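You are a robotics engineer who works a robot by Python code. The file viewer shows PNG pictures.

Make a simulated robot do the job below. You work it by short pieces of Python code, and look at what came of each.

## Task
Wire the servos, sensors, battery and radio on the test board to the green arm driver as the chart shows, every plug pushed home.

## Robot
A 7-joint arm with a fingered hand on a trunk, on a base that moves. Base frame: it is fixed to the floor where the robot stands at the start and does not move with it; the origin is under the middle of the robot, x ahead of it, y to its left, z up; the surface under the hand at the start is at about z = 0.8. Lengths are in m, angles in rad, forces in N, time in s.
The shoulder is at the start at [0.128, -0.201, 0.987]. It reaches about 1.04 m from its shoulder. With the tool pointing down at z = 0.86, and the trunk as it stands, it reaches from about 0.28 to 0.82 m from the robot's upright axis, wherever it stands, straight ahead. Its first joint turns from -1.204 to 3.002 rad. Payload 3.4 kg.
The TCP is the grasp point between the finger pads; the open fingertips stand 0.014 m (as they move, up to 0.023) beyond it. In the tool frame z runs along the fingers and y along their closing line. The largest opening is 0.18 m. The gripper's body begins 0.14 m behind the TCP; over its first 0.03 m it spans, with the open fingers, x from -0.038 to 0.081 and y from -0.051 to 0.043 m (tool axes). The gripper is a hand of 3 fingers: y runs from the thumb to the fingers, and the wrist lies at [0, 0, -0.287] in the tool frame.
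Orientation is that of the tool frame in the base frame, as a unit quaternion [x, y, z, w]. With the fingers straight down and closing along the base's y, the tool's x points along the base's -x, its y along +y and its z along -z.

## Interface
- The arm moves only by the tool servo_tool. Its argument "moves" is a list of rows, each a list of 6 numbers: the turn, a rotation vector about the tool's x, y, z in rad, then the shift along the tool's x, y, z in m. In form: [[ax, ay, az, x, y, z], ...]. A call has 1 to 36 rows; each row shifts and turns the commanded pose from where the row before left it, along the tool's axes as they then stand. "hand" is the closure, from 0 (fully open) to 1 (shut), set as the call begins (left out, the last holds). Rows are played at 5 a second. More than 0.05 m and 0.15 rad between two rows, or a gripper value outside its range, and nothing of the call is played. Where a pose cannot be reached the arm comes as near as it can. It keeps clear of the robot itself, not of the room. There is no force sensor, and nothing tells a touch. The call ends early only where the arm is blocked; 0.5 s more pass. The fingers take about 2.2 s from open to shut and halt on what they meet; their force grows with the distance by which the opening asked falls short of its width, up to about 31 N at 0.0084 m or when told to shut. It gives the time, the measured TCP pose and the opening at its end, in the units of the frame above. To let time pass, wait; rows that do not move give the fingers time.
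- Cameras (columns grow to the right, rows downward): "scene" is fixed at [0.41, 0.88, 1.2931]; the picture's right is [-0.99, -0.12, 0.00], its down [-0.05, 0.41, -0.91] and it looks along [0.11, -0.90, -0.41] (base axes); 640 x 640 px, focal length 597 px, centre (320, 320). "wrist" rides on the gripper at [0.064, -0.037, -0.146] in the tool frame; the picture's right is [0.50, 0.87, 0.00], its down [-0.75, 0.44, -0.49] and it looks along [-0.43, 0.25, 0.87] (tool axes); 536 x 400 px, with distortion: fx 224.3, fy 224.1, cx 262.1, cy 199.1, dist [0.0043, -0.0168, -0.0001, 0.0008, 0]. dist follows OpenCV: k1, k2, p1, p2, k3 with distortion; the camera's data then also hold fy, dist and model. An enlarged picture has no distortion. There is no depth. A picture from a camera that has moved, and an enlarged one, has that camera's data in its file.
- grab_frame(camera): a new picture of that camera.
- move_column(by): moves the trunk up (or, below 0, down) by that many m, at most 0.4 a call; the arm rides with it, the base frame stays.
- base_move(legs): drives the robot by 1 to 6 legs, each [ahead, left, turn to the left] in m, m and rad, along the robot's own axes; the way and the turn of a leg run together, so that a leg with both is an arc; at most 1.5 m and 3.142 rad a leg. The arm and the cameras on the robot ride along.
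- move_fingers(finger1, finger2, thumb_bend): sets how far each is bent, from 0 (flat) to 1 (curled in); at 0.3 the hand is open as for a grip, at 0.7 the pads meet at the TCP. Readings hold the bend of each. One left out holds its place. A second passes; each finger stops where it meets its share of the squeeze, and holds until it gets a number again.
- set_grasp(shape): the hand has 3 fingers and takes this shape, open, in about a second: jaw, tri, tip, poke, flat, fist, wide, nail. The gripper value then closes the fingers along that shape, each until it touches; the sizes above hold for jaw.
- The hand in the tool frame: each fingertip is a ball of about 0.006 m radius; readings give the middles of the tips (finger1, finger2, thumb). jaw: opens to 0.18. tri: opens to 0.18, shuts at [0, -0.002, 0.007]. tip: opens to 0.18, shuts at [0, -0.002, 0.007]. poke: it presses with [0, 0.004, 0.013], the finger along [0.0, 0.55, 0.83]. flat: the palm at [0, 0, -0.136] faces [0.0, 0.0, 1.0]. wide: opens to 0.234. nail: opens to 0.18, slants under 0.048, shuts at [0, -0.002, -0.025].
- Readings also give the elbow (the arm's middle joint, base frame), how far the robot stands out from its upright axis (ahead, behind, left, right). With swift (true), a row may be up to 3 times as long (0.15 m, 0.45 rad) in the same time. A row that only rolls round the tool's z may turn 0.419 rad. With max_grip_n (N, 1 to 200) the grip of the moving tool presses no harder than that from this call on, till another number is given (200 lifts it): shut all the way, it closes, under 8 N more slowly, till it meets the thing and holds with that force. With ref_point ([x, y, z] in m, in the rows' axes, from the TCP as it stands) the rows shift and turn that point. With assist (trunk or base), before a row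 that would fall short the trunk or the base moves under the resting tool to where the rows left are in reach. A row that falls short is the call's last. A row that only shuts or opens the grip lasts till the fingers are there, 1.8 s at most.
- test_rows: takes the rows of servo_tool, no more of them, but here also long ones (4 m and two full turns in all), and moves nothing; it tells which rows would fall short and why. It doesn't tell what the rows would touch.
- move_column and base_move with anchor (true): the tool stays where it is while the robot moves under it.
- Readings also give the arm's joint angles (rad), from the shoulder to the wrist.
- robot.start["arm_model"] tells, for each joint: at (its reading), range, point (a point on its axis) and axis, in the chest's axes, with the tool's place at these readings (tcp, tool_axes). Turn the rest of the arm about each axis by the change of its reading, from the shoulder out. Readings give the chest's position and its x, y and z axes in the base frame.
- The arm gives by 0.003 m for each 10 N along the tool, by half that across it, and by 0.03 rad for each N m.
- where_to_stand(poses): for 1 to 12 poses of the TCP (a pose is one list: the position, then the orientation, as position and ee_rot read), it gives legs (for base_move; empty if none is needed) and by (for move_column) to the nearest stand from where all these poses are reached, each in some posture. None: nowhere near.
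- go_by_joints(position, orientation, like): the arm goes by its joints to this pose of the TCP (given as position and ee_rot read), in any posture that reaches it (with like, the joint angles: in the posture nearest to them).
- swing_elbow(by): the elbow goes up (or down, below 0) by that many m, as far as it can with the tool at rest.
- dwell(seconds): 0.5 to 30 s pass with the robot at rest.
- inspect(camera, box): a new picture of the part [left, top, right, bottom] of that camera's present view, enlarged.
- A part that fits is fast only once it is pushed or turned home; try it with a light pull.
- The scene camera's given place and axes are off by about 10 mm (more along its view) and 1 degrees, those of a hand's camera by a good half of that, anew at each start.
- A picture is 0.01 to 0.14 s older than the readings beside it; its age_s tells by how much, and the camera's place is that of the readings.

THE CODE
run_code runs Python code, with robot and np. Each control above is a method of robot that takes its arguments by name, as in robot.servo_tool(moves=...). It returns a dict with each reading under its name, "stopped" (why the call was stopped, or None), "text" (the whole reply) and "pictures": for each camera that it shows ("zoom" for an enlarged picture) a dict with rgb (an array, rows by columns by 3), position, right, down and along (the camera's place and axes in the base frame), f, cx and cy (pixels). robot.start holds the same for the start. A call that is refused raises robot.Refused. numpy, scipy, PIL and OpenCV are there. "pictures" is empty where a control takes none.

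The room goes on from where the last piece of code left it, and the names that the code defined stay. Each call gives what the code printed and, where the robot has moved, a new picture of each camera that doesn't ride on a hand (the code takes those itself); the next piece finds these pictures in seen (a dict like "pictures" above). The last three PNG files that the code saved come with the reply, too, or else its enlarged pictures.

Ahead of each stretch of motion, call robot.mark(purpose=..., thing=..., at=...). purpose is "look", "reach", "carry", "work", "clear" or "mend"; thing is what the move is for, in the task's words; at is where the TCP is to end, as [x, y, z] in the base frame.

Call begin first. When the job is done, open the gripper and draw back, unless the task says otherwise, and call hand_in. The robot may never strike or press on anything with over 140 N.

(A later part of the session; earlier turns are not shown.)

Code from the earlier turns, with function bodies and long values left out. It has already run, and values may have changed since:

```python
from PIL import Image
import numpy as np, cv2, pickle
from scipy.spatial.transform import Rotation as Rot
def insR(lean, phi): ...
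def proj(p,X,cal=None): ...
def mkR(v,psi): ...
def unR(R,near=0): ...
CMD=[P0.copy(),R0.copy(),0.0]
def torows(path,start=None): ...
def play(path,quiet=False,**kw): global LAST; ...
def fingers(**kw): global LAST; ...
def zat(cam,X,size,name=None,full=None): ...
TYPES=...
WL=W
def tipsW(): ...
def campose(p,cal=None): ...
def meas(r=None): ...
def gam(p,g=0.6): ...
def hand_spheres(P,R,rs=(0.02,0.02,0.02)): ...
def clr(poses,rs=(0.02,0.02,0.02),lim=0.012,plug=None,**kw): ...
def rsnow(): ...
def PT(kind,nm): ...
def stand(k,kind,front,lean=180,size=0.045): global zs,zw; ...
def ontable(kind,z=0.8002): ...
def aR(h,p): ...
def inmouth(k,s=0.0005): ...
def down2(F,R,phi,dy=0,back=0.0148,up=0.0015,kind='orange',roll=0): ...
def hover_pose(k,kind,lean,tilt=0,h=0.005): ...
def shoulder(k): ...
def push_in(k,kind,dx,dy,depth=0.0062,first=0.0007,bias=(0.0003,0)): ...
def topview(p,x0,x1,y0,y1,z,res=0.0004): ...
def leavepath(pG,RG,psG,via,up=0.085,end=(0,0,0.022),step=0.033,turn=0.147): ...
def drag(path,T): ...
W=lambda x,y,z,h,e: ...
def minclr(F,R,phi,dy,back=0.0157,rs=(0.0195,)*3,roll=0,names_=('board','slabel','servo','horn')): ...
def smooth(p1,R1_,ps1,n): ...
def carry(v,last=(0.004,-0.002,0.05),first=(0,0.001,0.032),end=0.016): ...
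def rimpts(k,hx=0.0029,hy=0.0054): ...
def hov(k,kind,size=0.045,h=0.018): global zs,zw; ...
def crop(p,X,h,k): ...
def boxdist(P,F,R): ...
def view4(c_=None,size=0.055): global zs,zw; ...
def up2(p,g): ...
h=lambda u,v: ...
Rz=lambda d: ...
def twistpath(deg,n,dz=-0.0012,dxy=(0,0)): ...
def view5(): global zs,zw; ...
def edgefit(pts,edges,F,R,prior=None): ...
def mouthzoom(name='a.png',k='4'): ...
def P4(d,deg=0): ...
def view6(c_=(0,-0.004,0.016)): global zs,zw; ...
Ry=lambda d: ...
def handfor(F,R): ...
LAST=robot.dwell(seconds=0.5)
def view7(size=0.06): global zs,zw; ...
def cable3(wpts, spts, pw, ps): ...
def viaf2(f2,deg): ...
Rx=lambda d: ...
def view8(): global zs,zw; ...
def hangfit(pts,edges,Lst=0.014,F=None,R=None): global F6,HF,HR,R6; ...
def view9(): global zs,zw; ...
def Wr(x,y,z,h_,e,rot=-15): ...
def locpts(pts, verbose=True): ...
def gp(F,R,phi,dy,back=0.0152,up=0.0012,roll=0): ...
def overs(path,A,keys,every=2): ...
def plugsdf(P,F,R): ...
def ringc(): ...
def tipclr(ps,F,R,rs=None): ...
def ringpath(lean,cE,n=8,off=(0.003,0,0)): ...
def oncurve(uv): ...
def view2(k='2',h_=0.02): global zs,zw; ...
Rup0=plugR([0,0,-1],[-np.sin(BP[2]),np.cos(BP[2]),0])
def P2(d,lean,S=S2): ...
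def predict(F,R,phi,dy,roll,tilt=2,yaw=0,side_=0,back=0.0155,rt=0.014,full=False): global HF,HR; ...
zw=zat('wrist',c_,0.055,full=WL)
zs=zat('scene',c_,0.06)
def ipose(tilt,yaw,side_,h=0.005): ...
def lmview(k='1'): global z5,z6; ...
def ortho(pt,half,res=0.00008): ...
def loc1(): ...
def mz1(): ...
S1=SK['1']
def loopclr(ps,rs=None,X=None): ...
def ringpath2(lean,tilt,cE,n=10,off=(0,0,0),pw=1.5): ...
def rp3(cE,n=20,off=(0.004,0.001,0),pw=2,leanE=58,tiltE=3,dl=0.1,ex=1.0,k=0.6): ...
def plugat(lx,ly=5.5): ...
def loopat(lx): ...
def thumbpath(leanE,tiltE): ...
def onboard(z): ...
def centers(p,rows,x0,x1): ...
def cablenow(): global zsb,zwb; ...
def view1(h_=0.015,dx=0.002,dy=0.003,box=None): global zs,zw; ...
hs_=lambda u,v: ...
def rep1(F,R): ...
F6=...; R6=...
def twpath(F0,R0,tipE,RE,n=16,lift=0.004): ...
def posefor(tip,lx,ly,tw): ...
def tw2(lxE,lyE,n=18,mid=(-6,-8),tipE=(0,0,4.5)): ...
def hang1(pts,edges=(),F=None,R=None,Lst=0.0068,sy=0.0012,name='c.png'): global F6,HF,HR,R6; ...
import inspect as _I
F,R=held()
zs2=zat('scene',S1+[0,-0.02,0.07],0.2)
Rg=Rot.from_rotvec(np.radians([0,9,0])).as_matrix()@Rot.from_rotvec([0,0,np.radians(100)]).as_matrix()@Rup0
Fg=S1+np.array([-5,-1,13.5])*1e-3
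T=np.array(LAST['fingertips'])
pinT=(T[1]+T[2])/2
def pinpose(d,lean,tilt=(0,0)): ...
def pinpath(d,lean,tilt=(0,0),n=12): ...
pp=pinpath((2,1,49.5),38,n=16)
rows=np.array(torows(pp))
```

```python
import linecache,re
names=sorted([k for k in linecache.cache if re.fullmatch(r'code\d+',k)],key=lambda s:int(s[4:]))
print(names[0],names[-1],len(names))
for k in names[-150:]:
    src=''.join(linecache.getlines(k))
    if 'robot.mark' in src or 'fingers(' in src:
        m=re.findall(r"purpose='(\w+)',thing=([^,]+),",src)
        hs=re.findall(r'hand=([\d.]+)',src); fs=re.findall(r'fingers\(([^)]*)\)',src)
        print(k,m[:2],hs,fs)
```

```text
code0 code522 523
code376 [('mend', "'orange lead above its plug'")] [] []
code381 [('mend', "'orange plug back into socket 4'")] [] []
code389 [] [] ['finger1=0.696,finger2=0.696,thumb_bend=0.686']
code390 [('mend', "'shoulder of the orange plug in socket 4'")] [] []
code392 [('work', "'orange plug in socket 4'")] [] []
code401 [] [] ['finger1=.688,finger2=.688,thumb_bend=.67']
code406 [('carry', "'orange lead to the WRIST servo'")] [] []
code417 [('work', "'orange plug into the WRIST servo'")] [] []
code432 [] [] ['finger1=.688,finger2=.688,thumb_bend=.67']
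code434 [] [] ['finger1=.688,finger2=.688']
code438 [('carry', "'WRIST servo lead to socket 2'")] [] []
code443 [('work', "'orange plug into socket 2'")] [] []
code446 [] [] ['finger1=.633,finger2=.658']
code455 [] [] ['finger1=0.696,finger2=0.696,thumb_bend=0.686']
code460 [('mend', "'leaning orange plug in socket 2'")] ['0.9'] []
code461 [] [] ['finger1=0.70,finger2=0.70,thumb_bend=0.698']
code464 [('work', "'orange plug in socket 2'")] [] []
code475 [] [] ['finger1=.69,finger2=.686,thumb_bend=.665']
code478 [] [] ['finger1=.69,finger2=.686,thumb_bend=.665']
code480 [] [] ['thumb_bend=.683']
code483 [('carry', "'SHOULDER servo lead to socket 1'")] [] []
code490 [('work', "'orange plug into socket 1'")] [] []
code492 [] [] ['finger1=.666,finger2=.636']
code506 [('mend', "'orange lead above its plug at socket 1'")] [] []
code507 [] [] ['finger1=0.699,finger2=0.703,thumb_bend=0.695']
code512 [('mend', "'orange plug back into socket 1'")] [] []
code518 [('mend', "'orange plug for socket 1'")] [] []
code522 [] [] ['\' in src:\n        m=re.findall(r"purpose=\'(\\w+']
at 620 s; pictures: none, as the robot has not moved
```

```python
P,Rt=meas(); TW=tipsW(); pinW=(TW[1]+TW[2])/2; rc=P+Rt@ringc()
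zwb=zat('wrist',P+Rt@[0,0,0.0],0.04,full=WL)
im=up2(zwb,0.55).copy()
for X,c in [(pinW,(255,255,0)),(rc,(255,0,255)),(TW[0],(255,0,0)),(TW[1],(0,255,0)),(TW[2],(0,0,255))]:
    u,v=proj(zwb,X)*2; cv2.circle(im,(int(u),int(v)),5,c,-1)
for X in TW:
    u,v=proj(zwb,X)*2; r=0.006/np.linalg.norm(X-campose(zwb)[0])*zwb['f']*2; cv2.circle(im,(int(u),int(v)),int(r),(255,255,255),1)
Image.fromarray(im).save('b.png')
zsb=zat('scene',pinW+[0,0,0.012],0.056); im=gam(zsb,0.55)['rgb'].copy()
for X,c in [(pinW,(255,255,0)),(rc,(255,0,255)),(TW[0],(255,0,0)),(TW[1],(0,255,0)),(TW[2],(0,0,255))]:
    u,v=proj(zsb,X); cv2.circle(im,(int(u),int(v)),3,c,-1)
Image.fromarray(im).save('a.png')
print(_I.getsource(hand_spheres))
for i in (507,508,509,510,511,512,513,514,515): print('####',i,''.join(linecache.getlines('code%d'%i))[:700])
```

```text
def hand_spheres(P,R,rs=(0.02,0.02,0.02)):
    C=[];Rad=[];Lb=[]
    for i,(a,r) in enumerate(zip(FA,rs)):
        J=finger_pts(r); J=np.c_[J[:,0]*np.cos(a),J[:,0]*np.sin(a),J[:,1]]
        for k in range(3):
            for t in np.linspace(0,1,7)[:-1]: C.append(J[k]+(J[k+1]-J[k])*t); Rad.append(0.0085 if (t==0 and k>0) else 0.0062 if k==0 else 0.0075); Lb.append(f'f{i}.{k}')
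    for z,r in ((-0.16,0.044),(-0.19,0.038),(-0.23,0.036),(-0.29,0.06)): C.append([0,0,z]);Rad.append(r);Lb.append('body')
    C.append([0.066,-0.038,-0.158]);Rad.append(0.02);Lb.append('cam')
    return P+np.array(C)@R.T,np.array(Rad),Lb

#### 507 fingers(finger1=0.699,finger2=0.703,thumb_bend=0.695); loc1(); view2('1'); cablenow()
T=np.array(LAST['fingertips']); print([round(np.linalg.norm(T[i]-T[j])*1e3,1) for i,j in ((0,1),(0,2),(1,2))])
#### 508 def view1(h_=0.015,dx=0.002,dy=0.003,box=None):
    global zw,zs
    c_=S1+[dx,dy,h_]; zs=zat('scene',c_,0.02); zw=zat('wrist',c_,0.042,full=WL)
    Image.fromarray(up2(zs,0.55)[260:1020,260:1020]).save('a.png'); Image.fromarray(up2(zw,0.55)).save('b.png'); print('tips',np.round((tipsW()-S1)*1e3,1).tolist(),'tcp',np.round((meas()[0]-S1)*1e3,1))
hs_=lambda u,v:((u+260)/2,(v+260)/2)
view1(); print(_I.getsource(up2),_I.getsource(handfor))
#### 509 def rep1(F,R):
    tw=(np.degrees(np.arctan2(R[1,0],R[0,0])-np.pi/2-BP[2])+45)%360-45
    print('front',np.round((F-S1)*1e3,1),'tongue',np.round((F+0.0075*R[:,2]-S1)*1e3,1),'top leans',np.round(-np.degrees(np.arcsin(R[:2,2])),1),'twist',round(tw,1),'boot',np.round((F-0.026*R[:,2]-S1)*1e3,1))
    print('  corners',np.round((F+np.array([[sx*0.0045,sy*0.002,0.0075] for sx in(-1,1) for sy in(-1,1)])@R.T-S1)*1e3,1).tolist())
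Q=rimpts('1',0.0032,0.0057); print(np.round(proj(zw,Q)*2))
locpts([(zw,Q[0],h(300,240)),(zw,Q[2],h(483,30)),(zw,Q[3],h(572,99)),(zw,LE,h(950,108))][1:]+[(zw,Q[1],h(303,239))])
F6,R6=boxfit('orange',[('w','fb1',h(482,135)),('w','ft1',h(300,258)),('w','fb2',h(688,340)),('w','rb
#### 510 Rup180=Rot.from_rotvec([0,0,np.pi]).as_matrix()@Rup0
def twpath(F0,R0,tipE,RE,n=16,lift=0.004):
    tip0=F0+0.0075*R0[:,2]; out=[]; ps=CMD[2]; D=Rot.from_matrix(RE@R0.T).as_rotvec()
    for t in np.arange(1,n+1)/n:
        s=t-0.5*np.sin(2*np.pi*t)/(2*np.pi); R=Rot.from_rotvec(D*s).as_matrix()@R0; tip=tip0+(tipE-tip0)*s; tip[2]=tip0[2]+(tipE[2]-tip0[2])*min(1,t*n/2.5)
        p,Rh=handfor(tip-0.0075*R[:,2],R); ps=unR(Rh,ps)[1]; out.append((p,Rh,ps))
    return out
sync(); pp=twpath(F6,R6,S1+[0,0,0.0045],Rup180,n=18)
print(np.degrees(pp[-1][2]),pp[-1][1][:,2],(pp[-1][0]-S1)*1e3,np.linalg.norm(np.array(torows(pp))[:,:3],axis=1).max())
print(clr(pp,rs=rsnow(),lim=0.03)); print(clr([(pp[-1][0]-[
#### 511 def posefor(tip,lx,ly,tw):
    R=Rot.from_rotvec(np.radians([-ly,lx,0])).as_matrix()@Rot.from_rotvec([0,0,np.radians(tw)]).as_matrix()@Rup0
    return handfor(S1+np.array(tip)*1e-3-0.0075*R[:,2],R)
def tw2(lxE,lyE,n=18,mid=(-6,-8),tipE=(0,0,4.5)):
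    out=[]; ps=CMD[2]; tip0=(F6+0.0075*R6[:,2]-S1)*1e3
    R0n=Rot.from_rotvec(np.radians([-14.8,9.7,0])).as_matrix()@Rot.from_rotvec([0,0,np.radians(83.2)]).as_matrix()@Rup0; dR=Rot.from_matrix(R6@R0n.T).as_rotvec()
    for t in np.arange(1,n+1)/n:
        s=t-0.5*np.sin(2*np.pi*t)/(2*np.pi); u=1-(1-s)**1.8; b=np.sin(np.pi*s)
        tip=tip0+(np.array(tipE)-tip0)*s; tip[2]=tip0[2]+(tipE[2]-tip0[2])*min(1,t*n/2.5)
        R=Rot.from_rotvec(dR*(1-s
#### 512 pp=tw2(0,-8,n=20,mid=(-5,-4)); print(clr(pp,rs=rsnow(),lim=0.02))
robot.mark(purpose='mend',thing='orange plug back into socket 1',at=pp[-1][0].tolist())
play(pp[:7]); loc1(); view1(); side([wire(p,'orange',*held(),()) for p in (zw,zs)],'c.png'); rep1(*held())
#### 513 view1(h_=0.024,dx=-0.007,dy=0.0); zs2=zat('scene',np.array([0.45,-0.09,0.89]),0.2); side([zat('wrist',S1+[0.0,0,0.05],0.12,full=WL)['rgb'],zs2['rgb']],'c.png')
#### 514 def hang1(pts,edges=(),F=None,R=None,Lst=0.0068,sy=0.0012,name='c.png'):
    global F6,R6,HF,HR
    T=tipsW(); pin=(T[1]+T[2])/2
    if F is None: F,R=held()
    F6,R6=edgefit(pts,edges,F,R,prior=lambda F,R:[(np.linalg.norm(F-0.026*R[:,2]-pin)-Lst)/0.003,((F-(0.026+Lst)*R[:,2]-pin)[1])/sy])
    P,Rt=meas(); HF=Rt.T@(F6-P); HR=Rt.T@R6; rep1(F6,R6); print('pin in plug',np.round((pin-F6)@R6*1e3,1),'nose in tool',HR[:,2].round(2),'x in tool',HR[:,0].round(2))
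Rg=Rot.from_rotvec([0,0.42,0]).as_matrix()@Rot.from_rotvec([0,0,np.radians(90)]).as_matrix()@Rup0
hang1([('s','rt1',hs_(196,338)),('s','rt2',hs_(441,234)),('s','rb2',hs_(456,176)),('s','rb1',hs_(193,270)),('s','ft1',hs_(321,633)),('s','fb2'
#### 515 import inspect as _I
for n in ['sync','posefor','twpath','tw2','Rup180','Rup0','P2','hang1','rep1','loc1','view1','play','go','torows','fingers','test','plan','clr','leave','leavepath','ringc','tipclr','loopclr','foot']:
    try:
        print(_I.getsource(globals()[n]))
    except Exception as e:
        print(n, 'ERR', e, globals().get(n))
at 620 s; pictures: b.png, a.png
```

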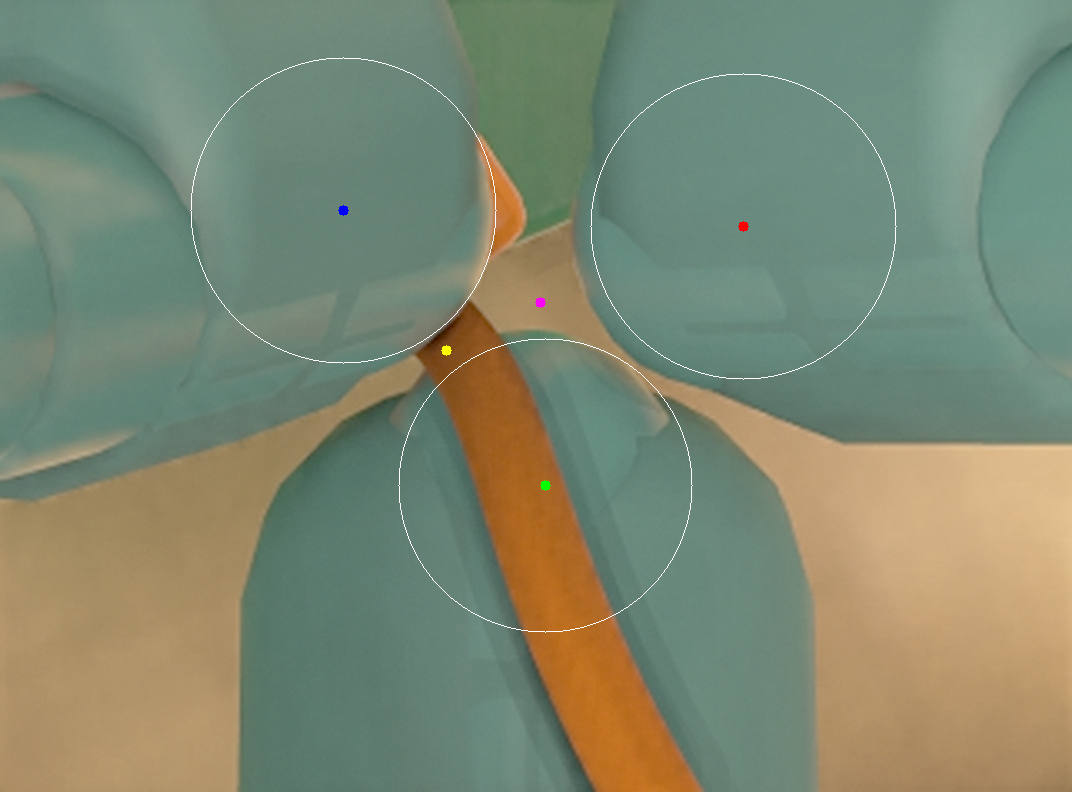

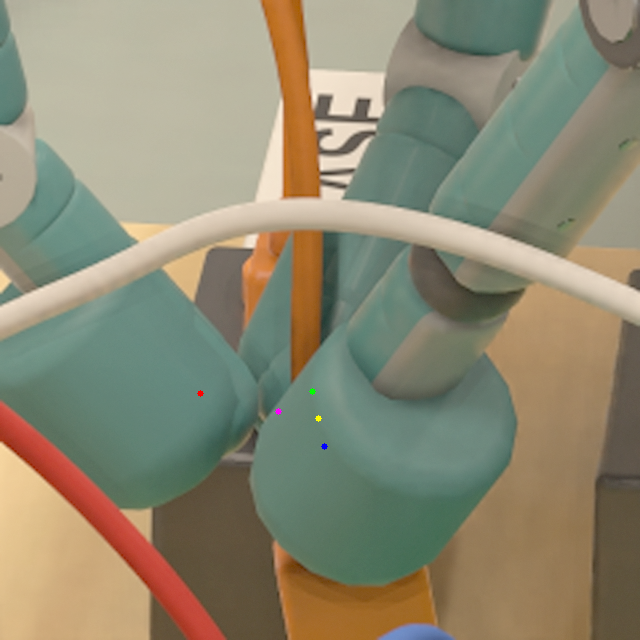

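```python
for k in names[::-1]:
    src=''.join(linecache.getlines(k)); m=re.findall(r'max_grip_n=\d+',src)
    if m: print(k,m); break
robot.mark(purpose='mend',thing='orange lead above its plug at socket 1',at=CMD[0].tolist())
fingers(finger1=0.708,finger2=0.71,thumb_bend=0.703); 
def ringview():
    global zwb
    P,Rt=meas(); TW=tipsW(); pinW=(TW[1]+TW[2])/2; rc=P+Rt@ringc()
    zwb=zat('wrist',P+Rt@[0,0,0.0],0.04,full=WL); im=gam(zwb,0.55)['rgb'].copy()
    for X,c in [(pinW,(255,255,0)),(rc,(255,0,255)),(TW[0],(255,0,0)),(TW[1],(0,255,0)),(TW[2],(0,0,255))]:
        u,v=proj(zwb,X); cv2.circle(im,(int(u),int(v)),3,c,-1)
    Image.fromarray(im).save('c.png')
view1(0.017,0,0); ringview()
```

```text
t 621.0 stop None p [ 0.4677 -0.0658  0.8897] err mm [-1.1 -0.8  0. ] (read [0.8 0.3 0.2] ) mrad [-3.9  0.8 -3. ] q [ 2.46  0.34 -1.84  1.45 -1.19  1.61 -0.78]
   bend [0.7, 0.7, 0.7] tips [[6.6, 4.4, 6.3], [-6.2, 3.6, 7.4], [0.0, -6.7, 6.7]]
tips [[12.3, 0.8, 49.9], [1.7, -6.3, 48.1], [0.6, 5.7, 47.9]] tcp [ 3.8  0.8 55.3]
at 621 s; pictures: scene, a.png, b.png, c.png
```

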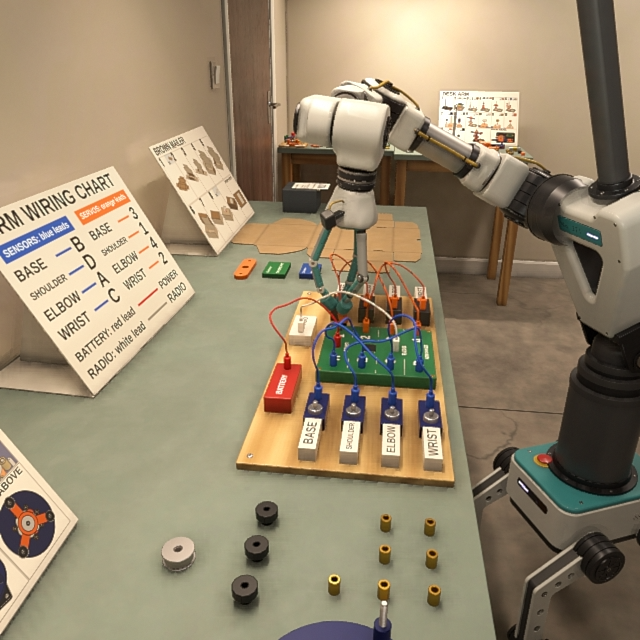

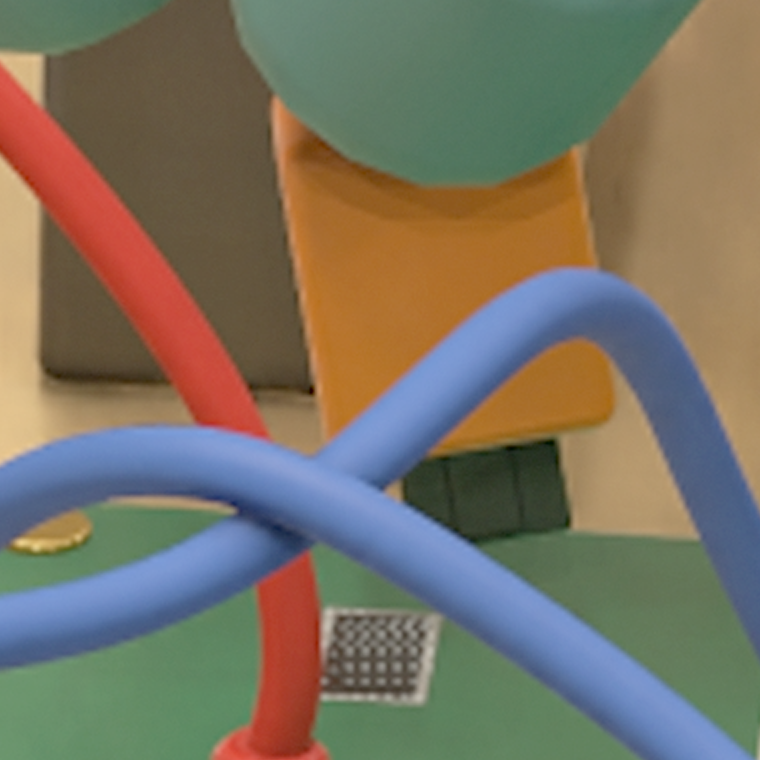

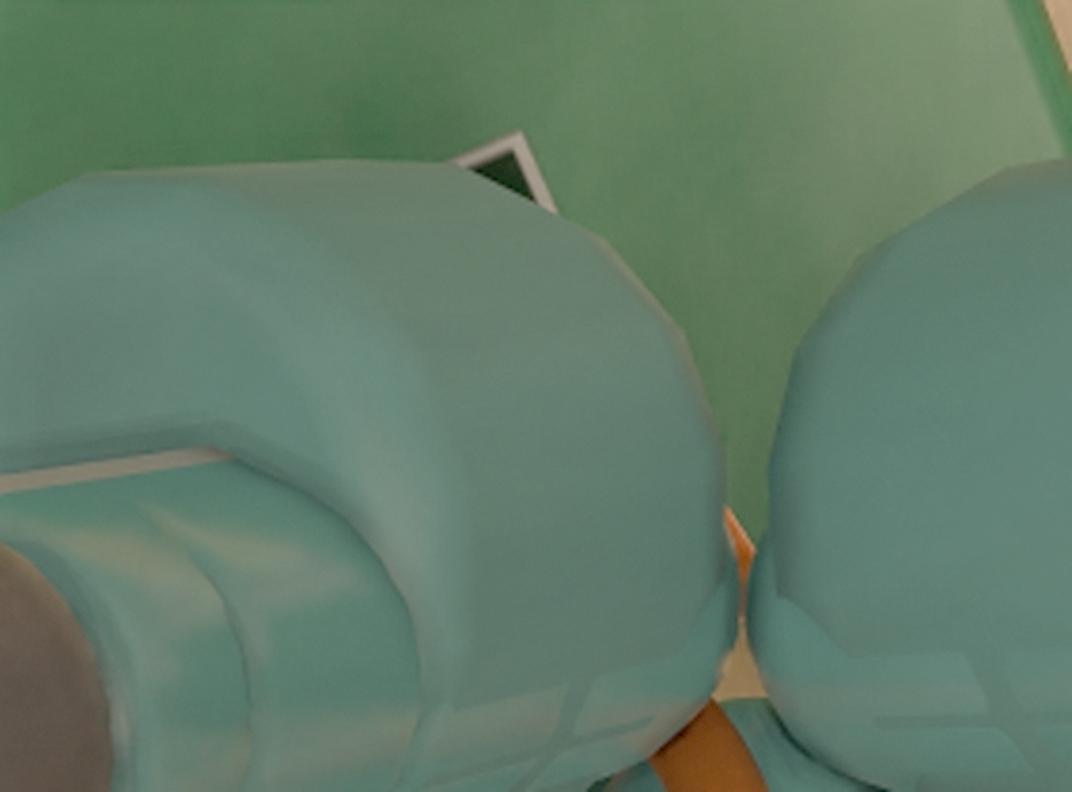

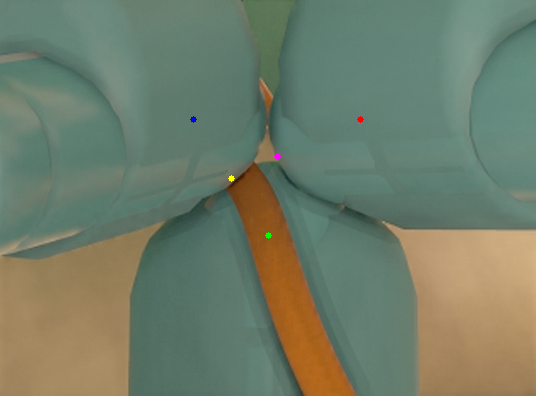

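```python
T=np.array(LAST['fingertips']); pinT=(T[1]+T[2])/2*0.7+ringc()*0.3
print(np.round(pinT*1e3,1),np.round((CMD[0]+CMD[1]@pinT-S1)*1e3,1))
pp=pinpath((3,0,49),25,n=19); rows=np.array(torows(pp)); print(np.linalg.norm(rows[:,:3],axis=1).max(),robot.test_rows(moves=rows.tolist())['text'].split('\nfingertips')[0],clr(pp,rs=rsnow()))
assert np.linalg.norm(rows[:,:3],axis=1).max()<0.149
robot.mark(purpose='mend',thing='orange plug for socket 1',at=pp[-1][0].tolist())
play(pp); loc1(); view1(0.017,0,0); ringview()
```

```text
[-2.  -0.9  7. ] [ 3.4  0.7 48.1]
0.14019575752800426 every row is in reach {'lead white': (-8.2, 'f2.1', 11), 'lead o1': (-0.0, 'f1.1', 4)}
t 625.3 stop None p [ 0.4657 -0.0693  0.8897] err mm [-1.3 -0.5 -0.7] (read [ 0.4  0.5 -1.6] ) mrad [-4.6 -3.1  1.1] q [ 2.58  0.36 -2.03  1.45 -0.97  1.47  0.87]
   bend [0.7, 0.7, 0.7] tips [[6.6, 4.4, 6.3], [-6.2, 3.6, 7.4], [0.0, -6.7, 6.7]]
Traceback (most recent call last):
  File "code526", line 6, in <module>
    play(pp); loc1(); view1(0.017,0,0); ringview()
              ~~~~^^
  File "code490", line 6, in loc1
    loc(); out=[]
    ~~~^^
  File "code171", line 18, in loc
    X=SK[k]; c=(X-o)@R
      ~~^^^
KeyError: 'code0'
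at 625 s; pictures: scene
```

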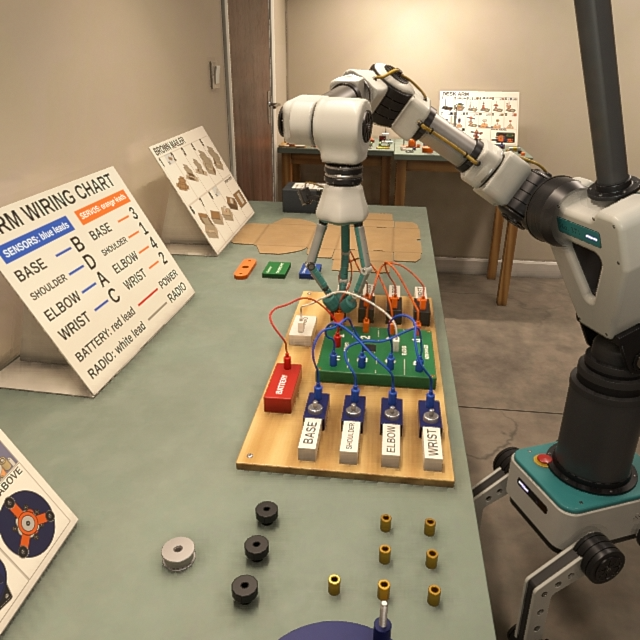

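```python
CODEN=sorted([k for k in linecache.cache if re.fullmatch(r'code\d+',k)],key=lambda s:int(s[4:]))
names=['sBASE','sSH','sEL','sWR','1','2','3','4','POWER','RADIO','A','B','C','D','batt','radio','nBASE','nSH','nEL','nWR']
loc1(); view1(0.017,0,0); ringview()
```

```text
no landmarks
  n 0 true err mm [-1.3 -0.5 -0.7] front above [ 1.6 11.4 13.7]
LE 0.33 [-0.8 -4. ]; LE2 0.92 [-1.4 -0.3]; DG 0.72 [ 3.8 -3.4]; fix [-0.7 -0.5 -0.   1.2 -1.6  0.1] [-0.02 -0.02] true err [-0.2 -0.1 -1. ]
tips [[1.7, -10.2, 48.7], [-3.0, 1.7, 47.6], [8.9, 0.5, 48.3]] tcp [ 2.8 -2.3 55. ]
at 625 s; pictures: a.png, b.png, c.png
```

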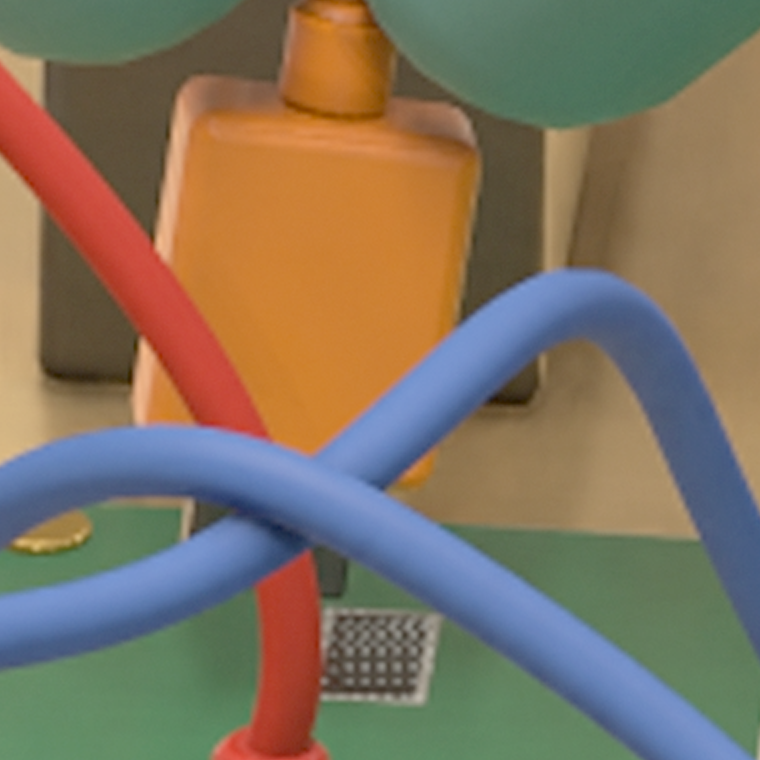

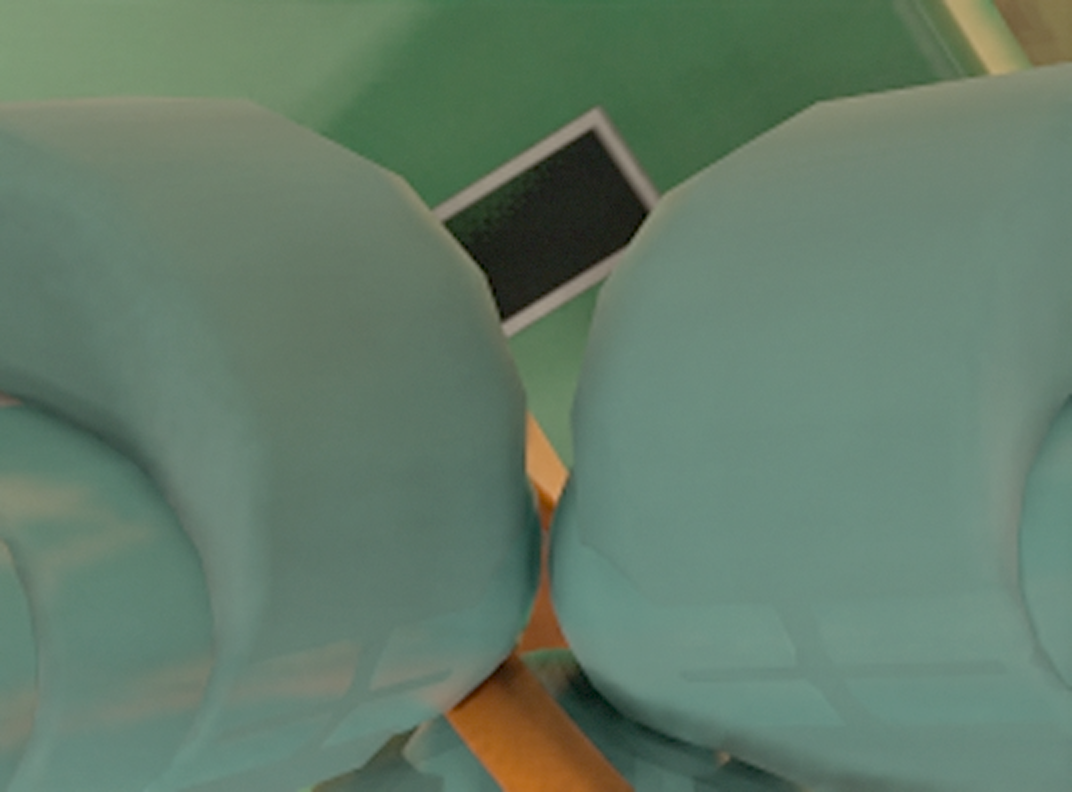

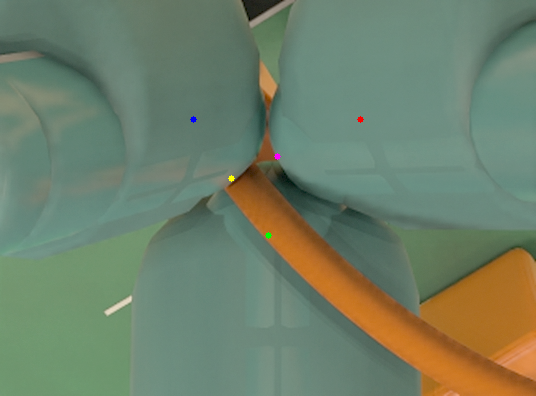

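```python
Rg=Rot.from_rotvec(np.radians([-5,-8,0])).as_matrix()@Rot.from_rotvec([0,0,np.radians(102)]).as_matrix()@Rup0
Fg=S1+np.array([6,3,13.5])*1e-3
hang1([('s','rt1',hs_(203,124)),('s','rt2',hs_(473,157)),('s','rb1',hs_(186,84)),('s','rb2',hs_(460,110)),('s','ft2',hs_(426,484)),('s','nt2',hs_(341,595)),('s','fb1',hs_(137,412))],
      [('s','rt2','ft2',hs_(458,290)),('s','rb1','fb1',hs_(160,230)),('s',[-0.0043,-0.0018,0.0],[-0.0043,-0.0018,0.0078],hs_(184,520)),('w','ft2','fb2',h(548,442))][:3],Fg,Rg,Lst=0.008,sy=0.003)
```

```text
res [-0.2  0.2  0.3 -0.1 -0.2 -0.4  0.1 -0.3  0.1  0.3 -0.   0.6 -0.2 -0.2  0.   0.   0.1 -0.  -0. ]
front [ 5.3  2.6 13.2] tongue [6.1 3.3 5.8] top leans [-6.6 -5.4] twist 100.9 boot [ 2.3  0.2 38.9]
  corners [[10.9, 2.1, 6.2], [10.2, 6.0, 6.5], [2.1, 0.6, 5.0], [1.4, 4.6, 5.3]]
pin in plug [ -1.9   1.4 -34.8] nose in tool [-0.04 -0.14  0.99] x in tool [-0.27  0.96  0.12]
at 625 s; pictures: a.png
```

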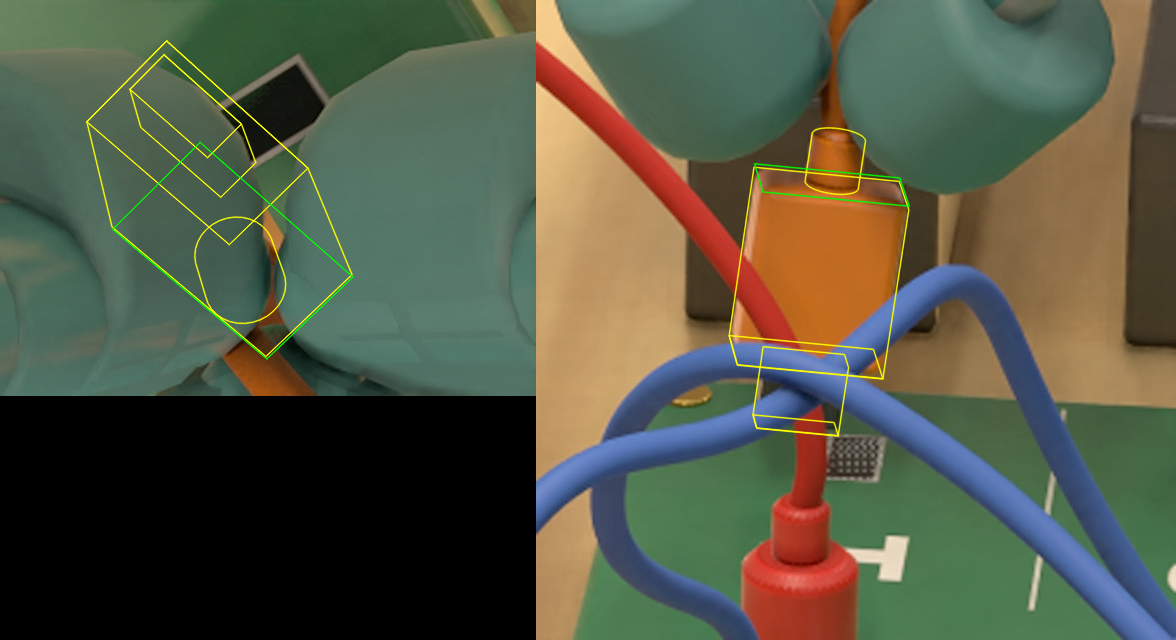

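```python
hang1([('s','rt1',hs_(203,124)),('s','rt2',hs_(473,157)),('s','rb1',hs_(186,84)),('s','rb2',hs_(460,110)),('s','ft2',hs_(426,484)),('s','nt2',hs_(341,595)),('s','fb1',hs_(137,412))],
      [('s','rt2','ft2',hs_(458,290)),('s','rb1','fb1',hs_(160,230)),('s',[-0.0043,-0.0018,0.0],[-0.0043,-0.0018,0.0078],hs_(184,520)),('w','fb1','fb2',h(530,420)),('w','fb1','fb2',h(566,472)),('w','rb1','rb2',h(541,487))],F6,R6,Lst=0.008,sy=0.003)
print(np.round((P+Rt@pinT-S1)*1e3,1) if False else np.round((meas()[0]+meas()[1]@pinT-S1)*1e3,1))
Image.fromarray(cv2.resize(gam(WL,0.7)['rgb'],None,fx=2,fy=2,interpolation=cv2.INTER_CUBIC)).save('b.png')
Image.fromarray(gam(zat('scene',S1+[0,-0.02,0.07],0.2),0.7)['rgb']).save('c.png')
```

```text
res [-0.4 -0.5  0.2 -0.5 -0.1 -0.4  0.2 -0.  -0.   0.4 -0.1  1.2 -0.1  0.3 -0.1  0.1  0.2  0.   0.5 -0.5 -0.   0.1]
front [ 5.   6.5 14.6] tongue [5.9 7.9 7.3] top leans [ -6.2 -10.7] twist 98.2 boot [ 2.2  1.7 40. ]
  corners [[10.6, 6.5, 7.5], [10.0, 10.4, 8.2], [1.7, 5.4, 6.3], [1.1, 9.3, 7.0]]
pin in plug [ -1.7   0.7 -33.8] nose in tool [-0.13 -0.17  0.98] x in tool [-0.31  0.94  0.13]
[ 2.8 -0.1 48. ]
at 625 s; pictures: a.png, b.png, c.png
```

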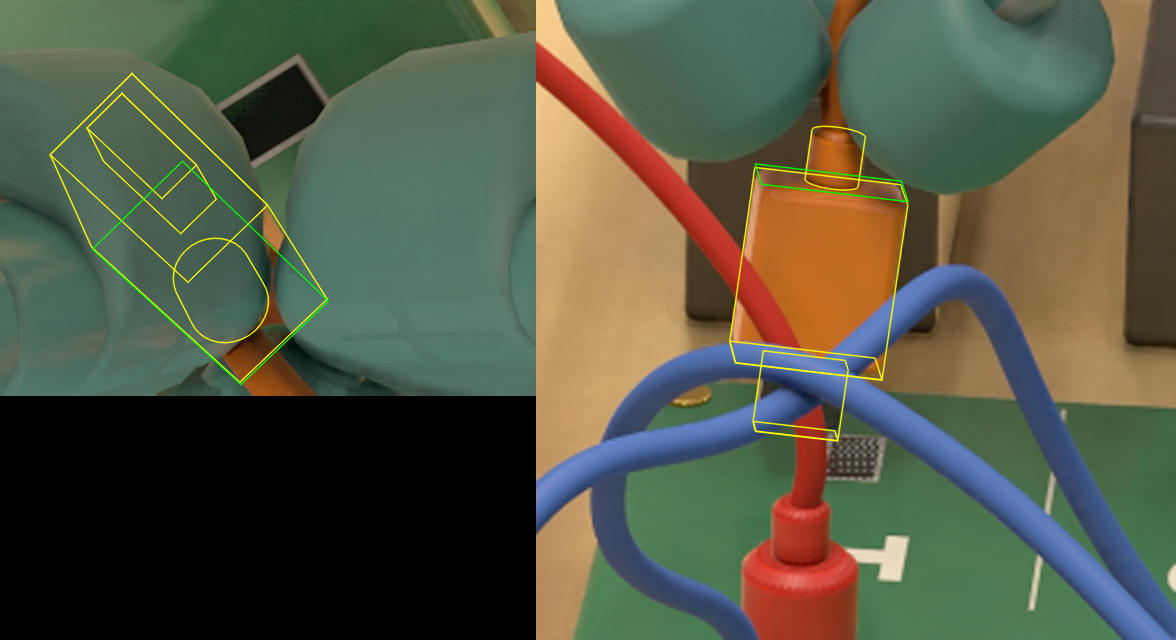

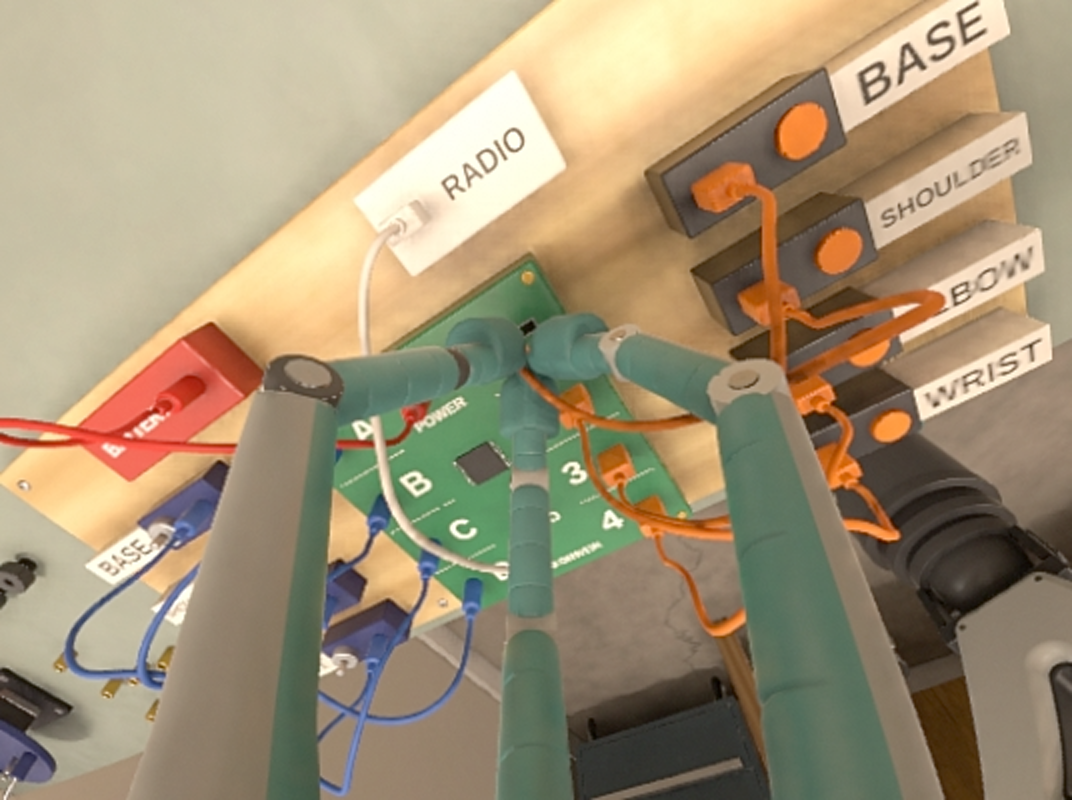

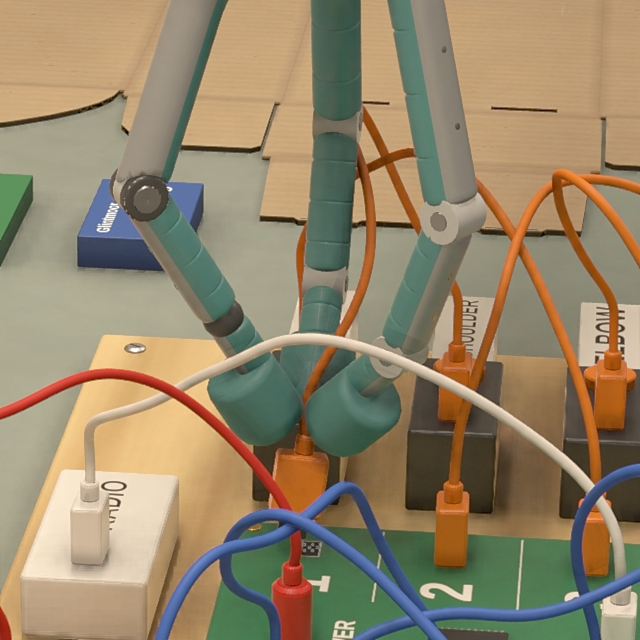

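```python
print(np.round((CMD[0]+CMD[1]@pinT-S1)*1e3,1))
pp=pinpath((3,-6,46),64,n=8); rows=np.array(torows(pp)); print(np.linalg.norm(rows[:,:3],axis=1).max(),robot.test_rows(moves=rows.tolist())['text'].split('\nfingertips')[0],clr(pp,rs=rsnow()))
assert np.linalg.norm(rows[:,:3],axis=1).max()<0.149
robot.mark(purpose='mend',thing='orange plug for socket 1',at=pp[-1][0].tolist())
play(pp); loc1(); view1(0.017,0,0); ringview()
```

```text
[ 3.  0. 49.]
0.12338641834899522 every row is in reach {'lead white': (-3.7, 'f2.1', 7), 'lead o1': (8.2, 'f1.1', 7)}
t 627.4 stop None p [ 0.4691 -0.0744  0.8864] err mm [ 0.7 -0.2 -1. ] (read [0.2 0.7 0.8] ) mrad [ 0.3 -4.3 -2.8] q [ 2.51  0.4  -1.94  1.46 -1.05  1.52  0.23]
   bend [0.7, 0.7, 0.7] tips [[6.6, 4.4, 6.3], [-6.2, 3.6, 7.4], [0.0, -6.7, 6.7]]
no landmarks
  n 0 true err mm [ 0.7 -0.2 -1. ] front above [ 1.2  0.4 11.6]
LE 0.23 [ 2.9 -2.6]; LE2 0.3 [-0.6  1.9]; DG 0.41 [-2.6 -4. ]; tips [[9.1, -14.8, 45.7], [-2.0, -8.4, 44.5], [8.1, -1.9, 45.3]] tcp [ 5.1 -7.9 52. ]
at 627 s; pictures: scene, a.png, b.png, c.png
```

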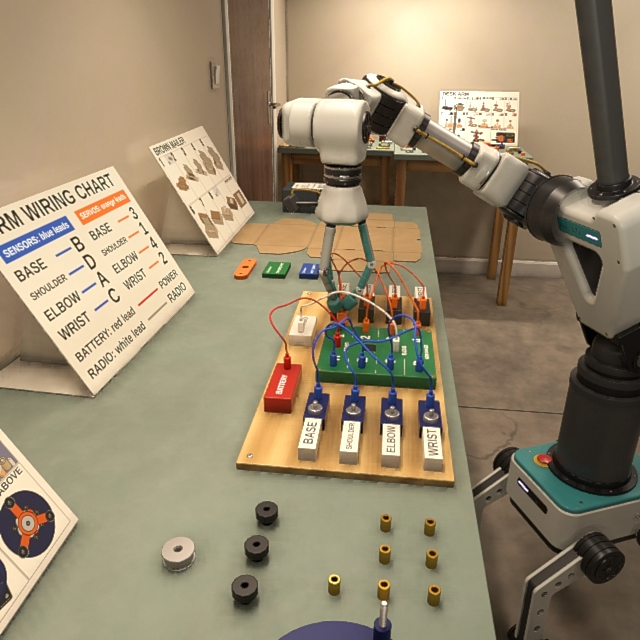

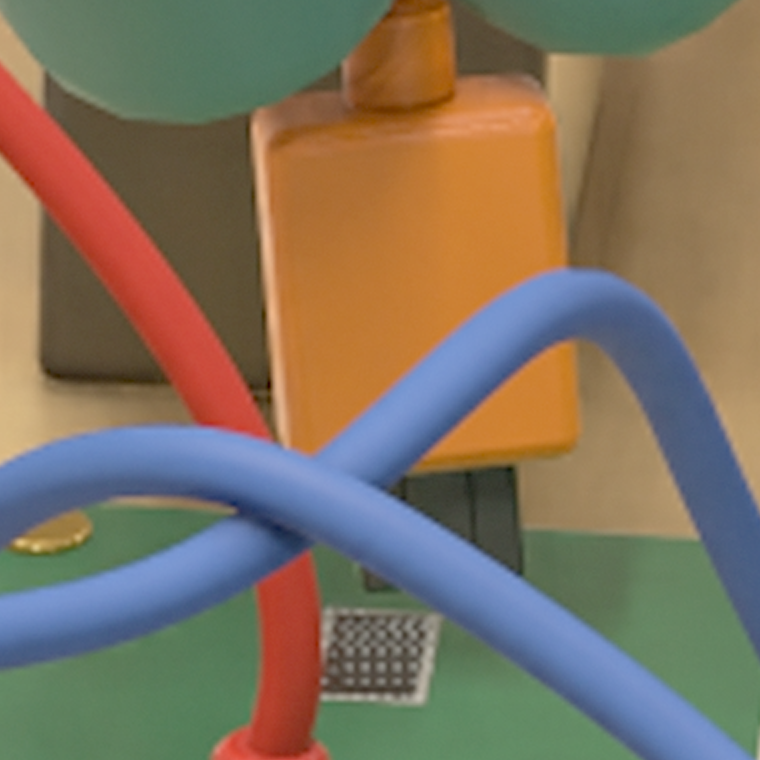

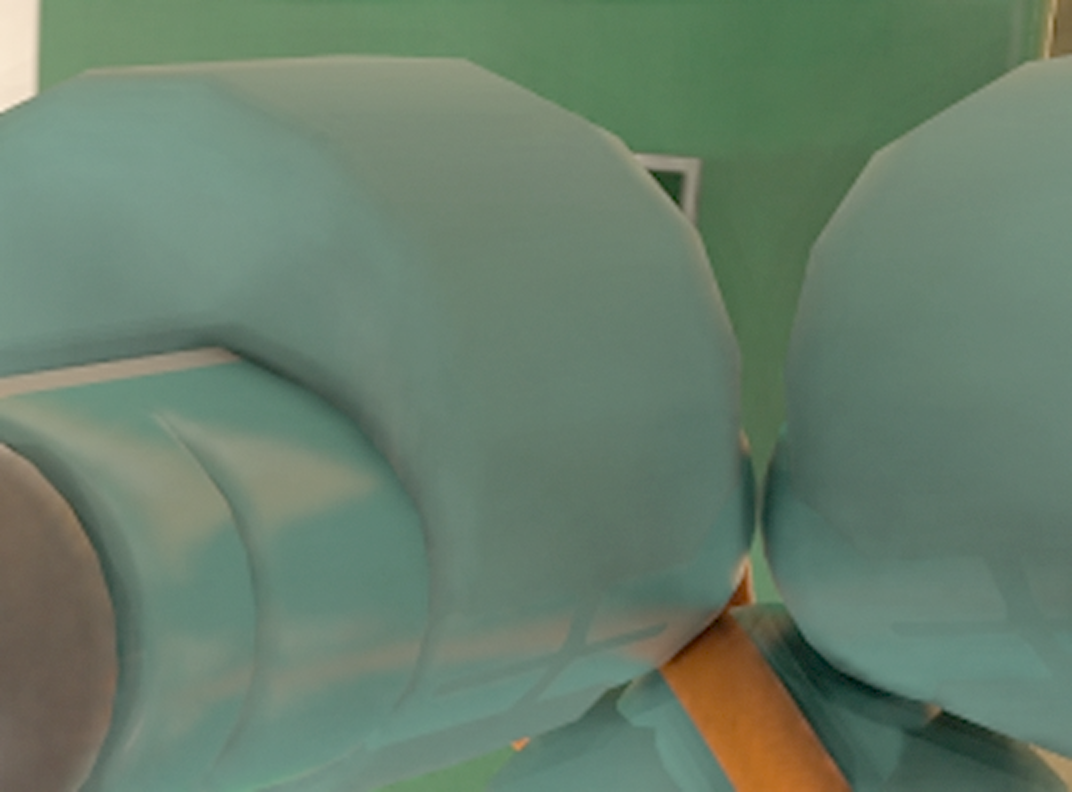

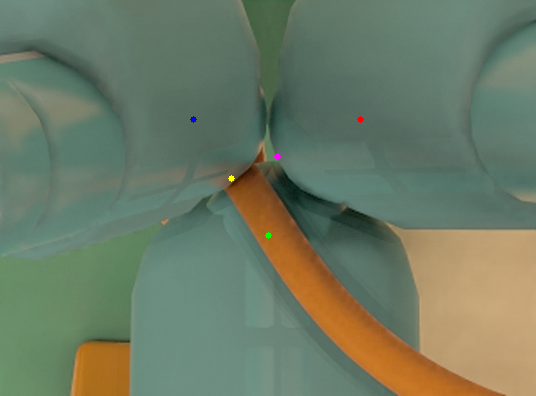

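```python
Q=rimpts('1',0.0032,0.0057); U=proj(zw,np.array(Q))*2; print(np.round(U)); j=np.linalg.norm(U-[699,159],axis=1).argmin()
locpts([(zw,Q[j],h(699,159))])
Rg=Rot.from_rotvec(np.radians([12,3,0])).as_matrix()@Rot.from_rotvec([0,0,np.radians(102)]).as_matrix()@Rup0
Fg=S1+np.array([-1,0,11.5])*1e-3
hang1([('s','rt1',hs_(274,140)),('s','rt2',hs_(550,112)),('s','rb1',hs_(257,112)),('s','rb2',hs_(535,81)),('s','ft2',hs_(573,447)),('s','nt1',hs_(368,587))],
      [('s','rt2','ft2',hs_(563,230)),('s','rb1','fb1',hs_(272,400)),('s','ft1','ft2',hs_(440,465)),('s',[0.0043,0.0018,0.0],[0.0043,0.0018,0.0078],hs_(520,550)),('w','rb1','rb2',h(747,590))],Fg,Rg,Lst=0.008,sy=0.002)
print('pin',np.round((meas()[0]+meas()[1]@pinT-S1)*1e3,1))
```

```text
[[411. 300.]
 [421. 158.]
 [691. 181.]
 [678. 323.]]
fix [-0.2  0.6  0.1 -1.3 -0.5 -0.1] [-0.01  0.02] true err [-0.1  0.  -0.7]
res [-0.1  0.1  0.2  0.  -0.1 -0.7 -0.1 -0.6  0.2  0.3 -0.2  0.9 -0.1  0.3 -0.1 -0.1  0.  -0.  -0. ]
front [-2.6 -1.  12.2] tongue [-3.4 -0.   4.7] top leans [ 5.8 -7.1] twist 102.9 boot [-0.  -4.2 37.8]
  corners [[1.4, -1.1, 4.1], [0.6, 2.8, 4.7], [-7.4, -2.9, 4.8], [-8.2, 1.0, 5.4]]
pin in plug [ -1.5  -0.1 -33.6] nose in tool [-0.15 -0.06  0.99] x in tool [-0.79  0.61 -0.08]
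pin [ 2.9 -5.9 45.3]
at 627 s; pictures: a.png
```

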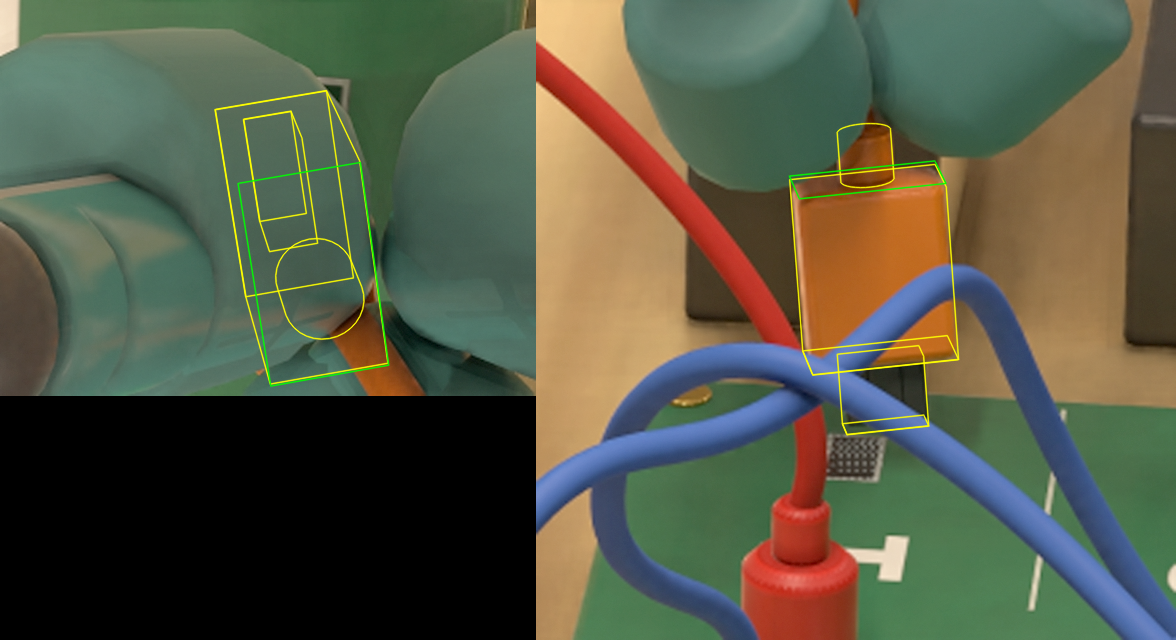

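```python
pp=pinpath((6.4,-6.4,42.0),64,n=3); robot.mark(purpose='mend',thing='orange plug onto socket 1',at=pp[-1][0].tolist())
play(pp); view1(0.017,0,0); A_=np.array(Image.open('a.png'))
fingers(finger1=0.70,finger2=0.70,thumb_bend=0.698); view1(0.017,0,0); ringview()
Image.fromarray(np.hstack([A_,np.array(Image.open('a.png'))])).save('a.png')
```

```text
t 628.3 stop None p [ 0.4716 -0.075   0.8821] err mm [-0.2 -0.4 -1.3] (read [ 0.3 -0.6  0.4] ) mrad [ 0.2 -4.2 -3.3] q [ 2.5   0.4  -1.94  1.45 -1.05  1.52  0.22]
   bend [0.7, 0.7, 0.7] tips [[6.6, 4.4, 6.3], [-6.2, 3.6, 7.4], [0.0, -6.7, 6.7]]
tips [[11.6, -15.4, 41.4], [0.5, -9.0, 40.2], [10.6, -2.5, 41.0]] tcp [ 7.6 -8.5 47.7]
t 629.1 stop None p [ 0.4717 -0.075   0.882 ] err mm [-0.1 -0.4 -1.4] (read [ 0.4 -0.6  0.3] ) mrad [ 0.2 -4.6 -3.4] q [ 2.5   0.4  -1.94  1.45 -1.06  1.52  0.22]
   bend [0.7, 0.69, 0.69] tips [[6.6, 4.4, 6.3], [-6.2, 4.4, 8.5], [0.1, -9.1, 7.5]]
tips [[11.8, -15.4, 41.3], [0.3, -9.7, 39.0], [11.9, -0.4, 40.1]] tcp [ 7.7 -8.5 47.5]
at 629 s; pictures: scene, b.png, c.png, a.png
```

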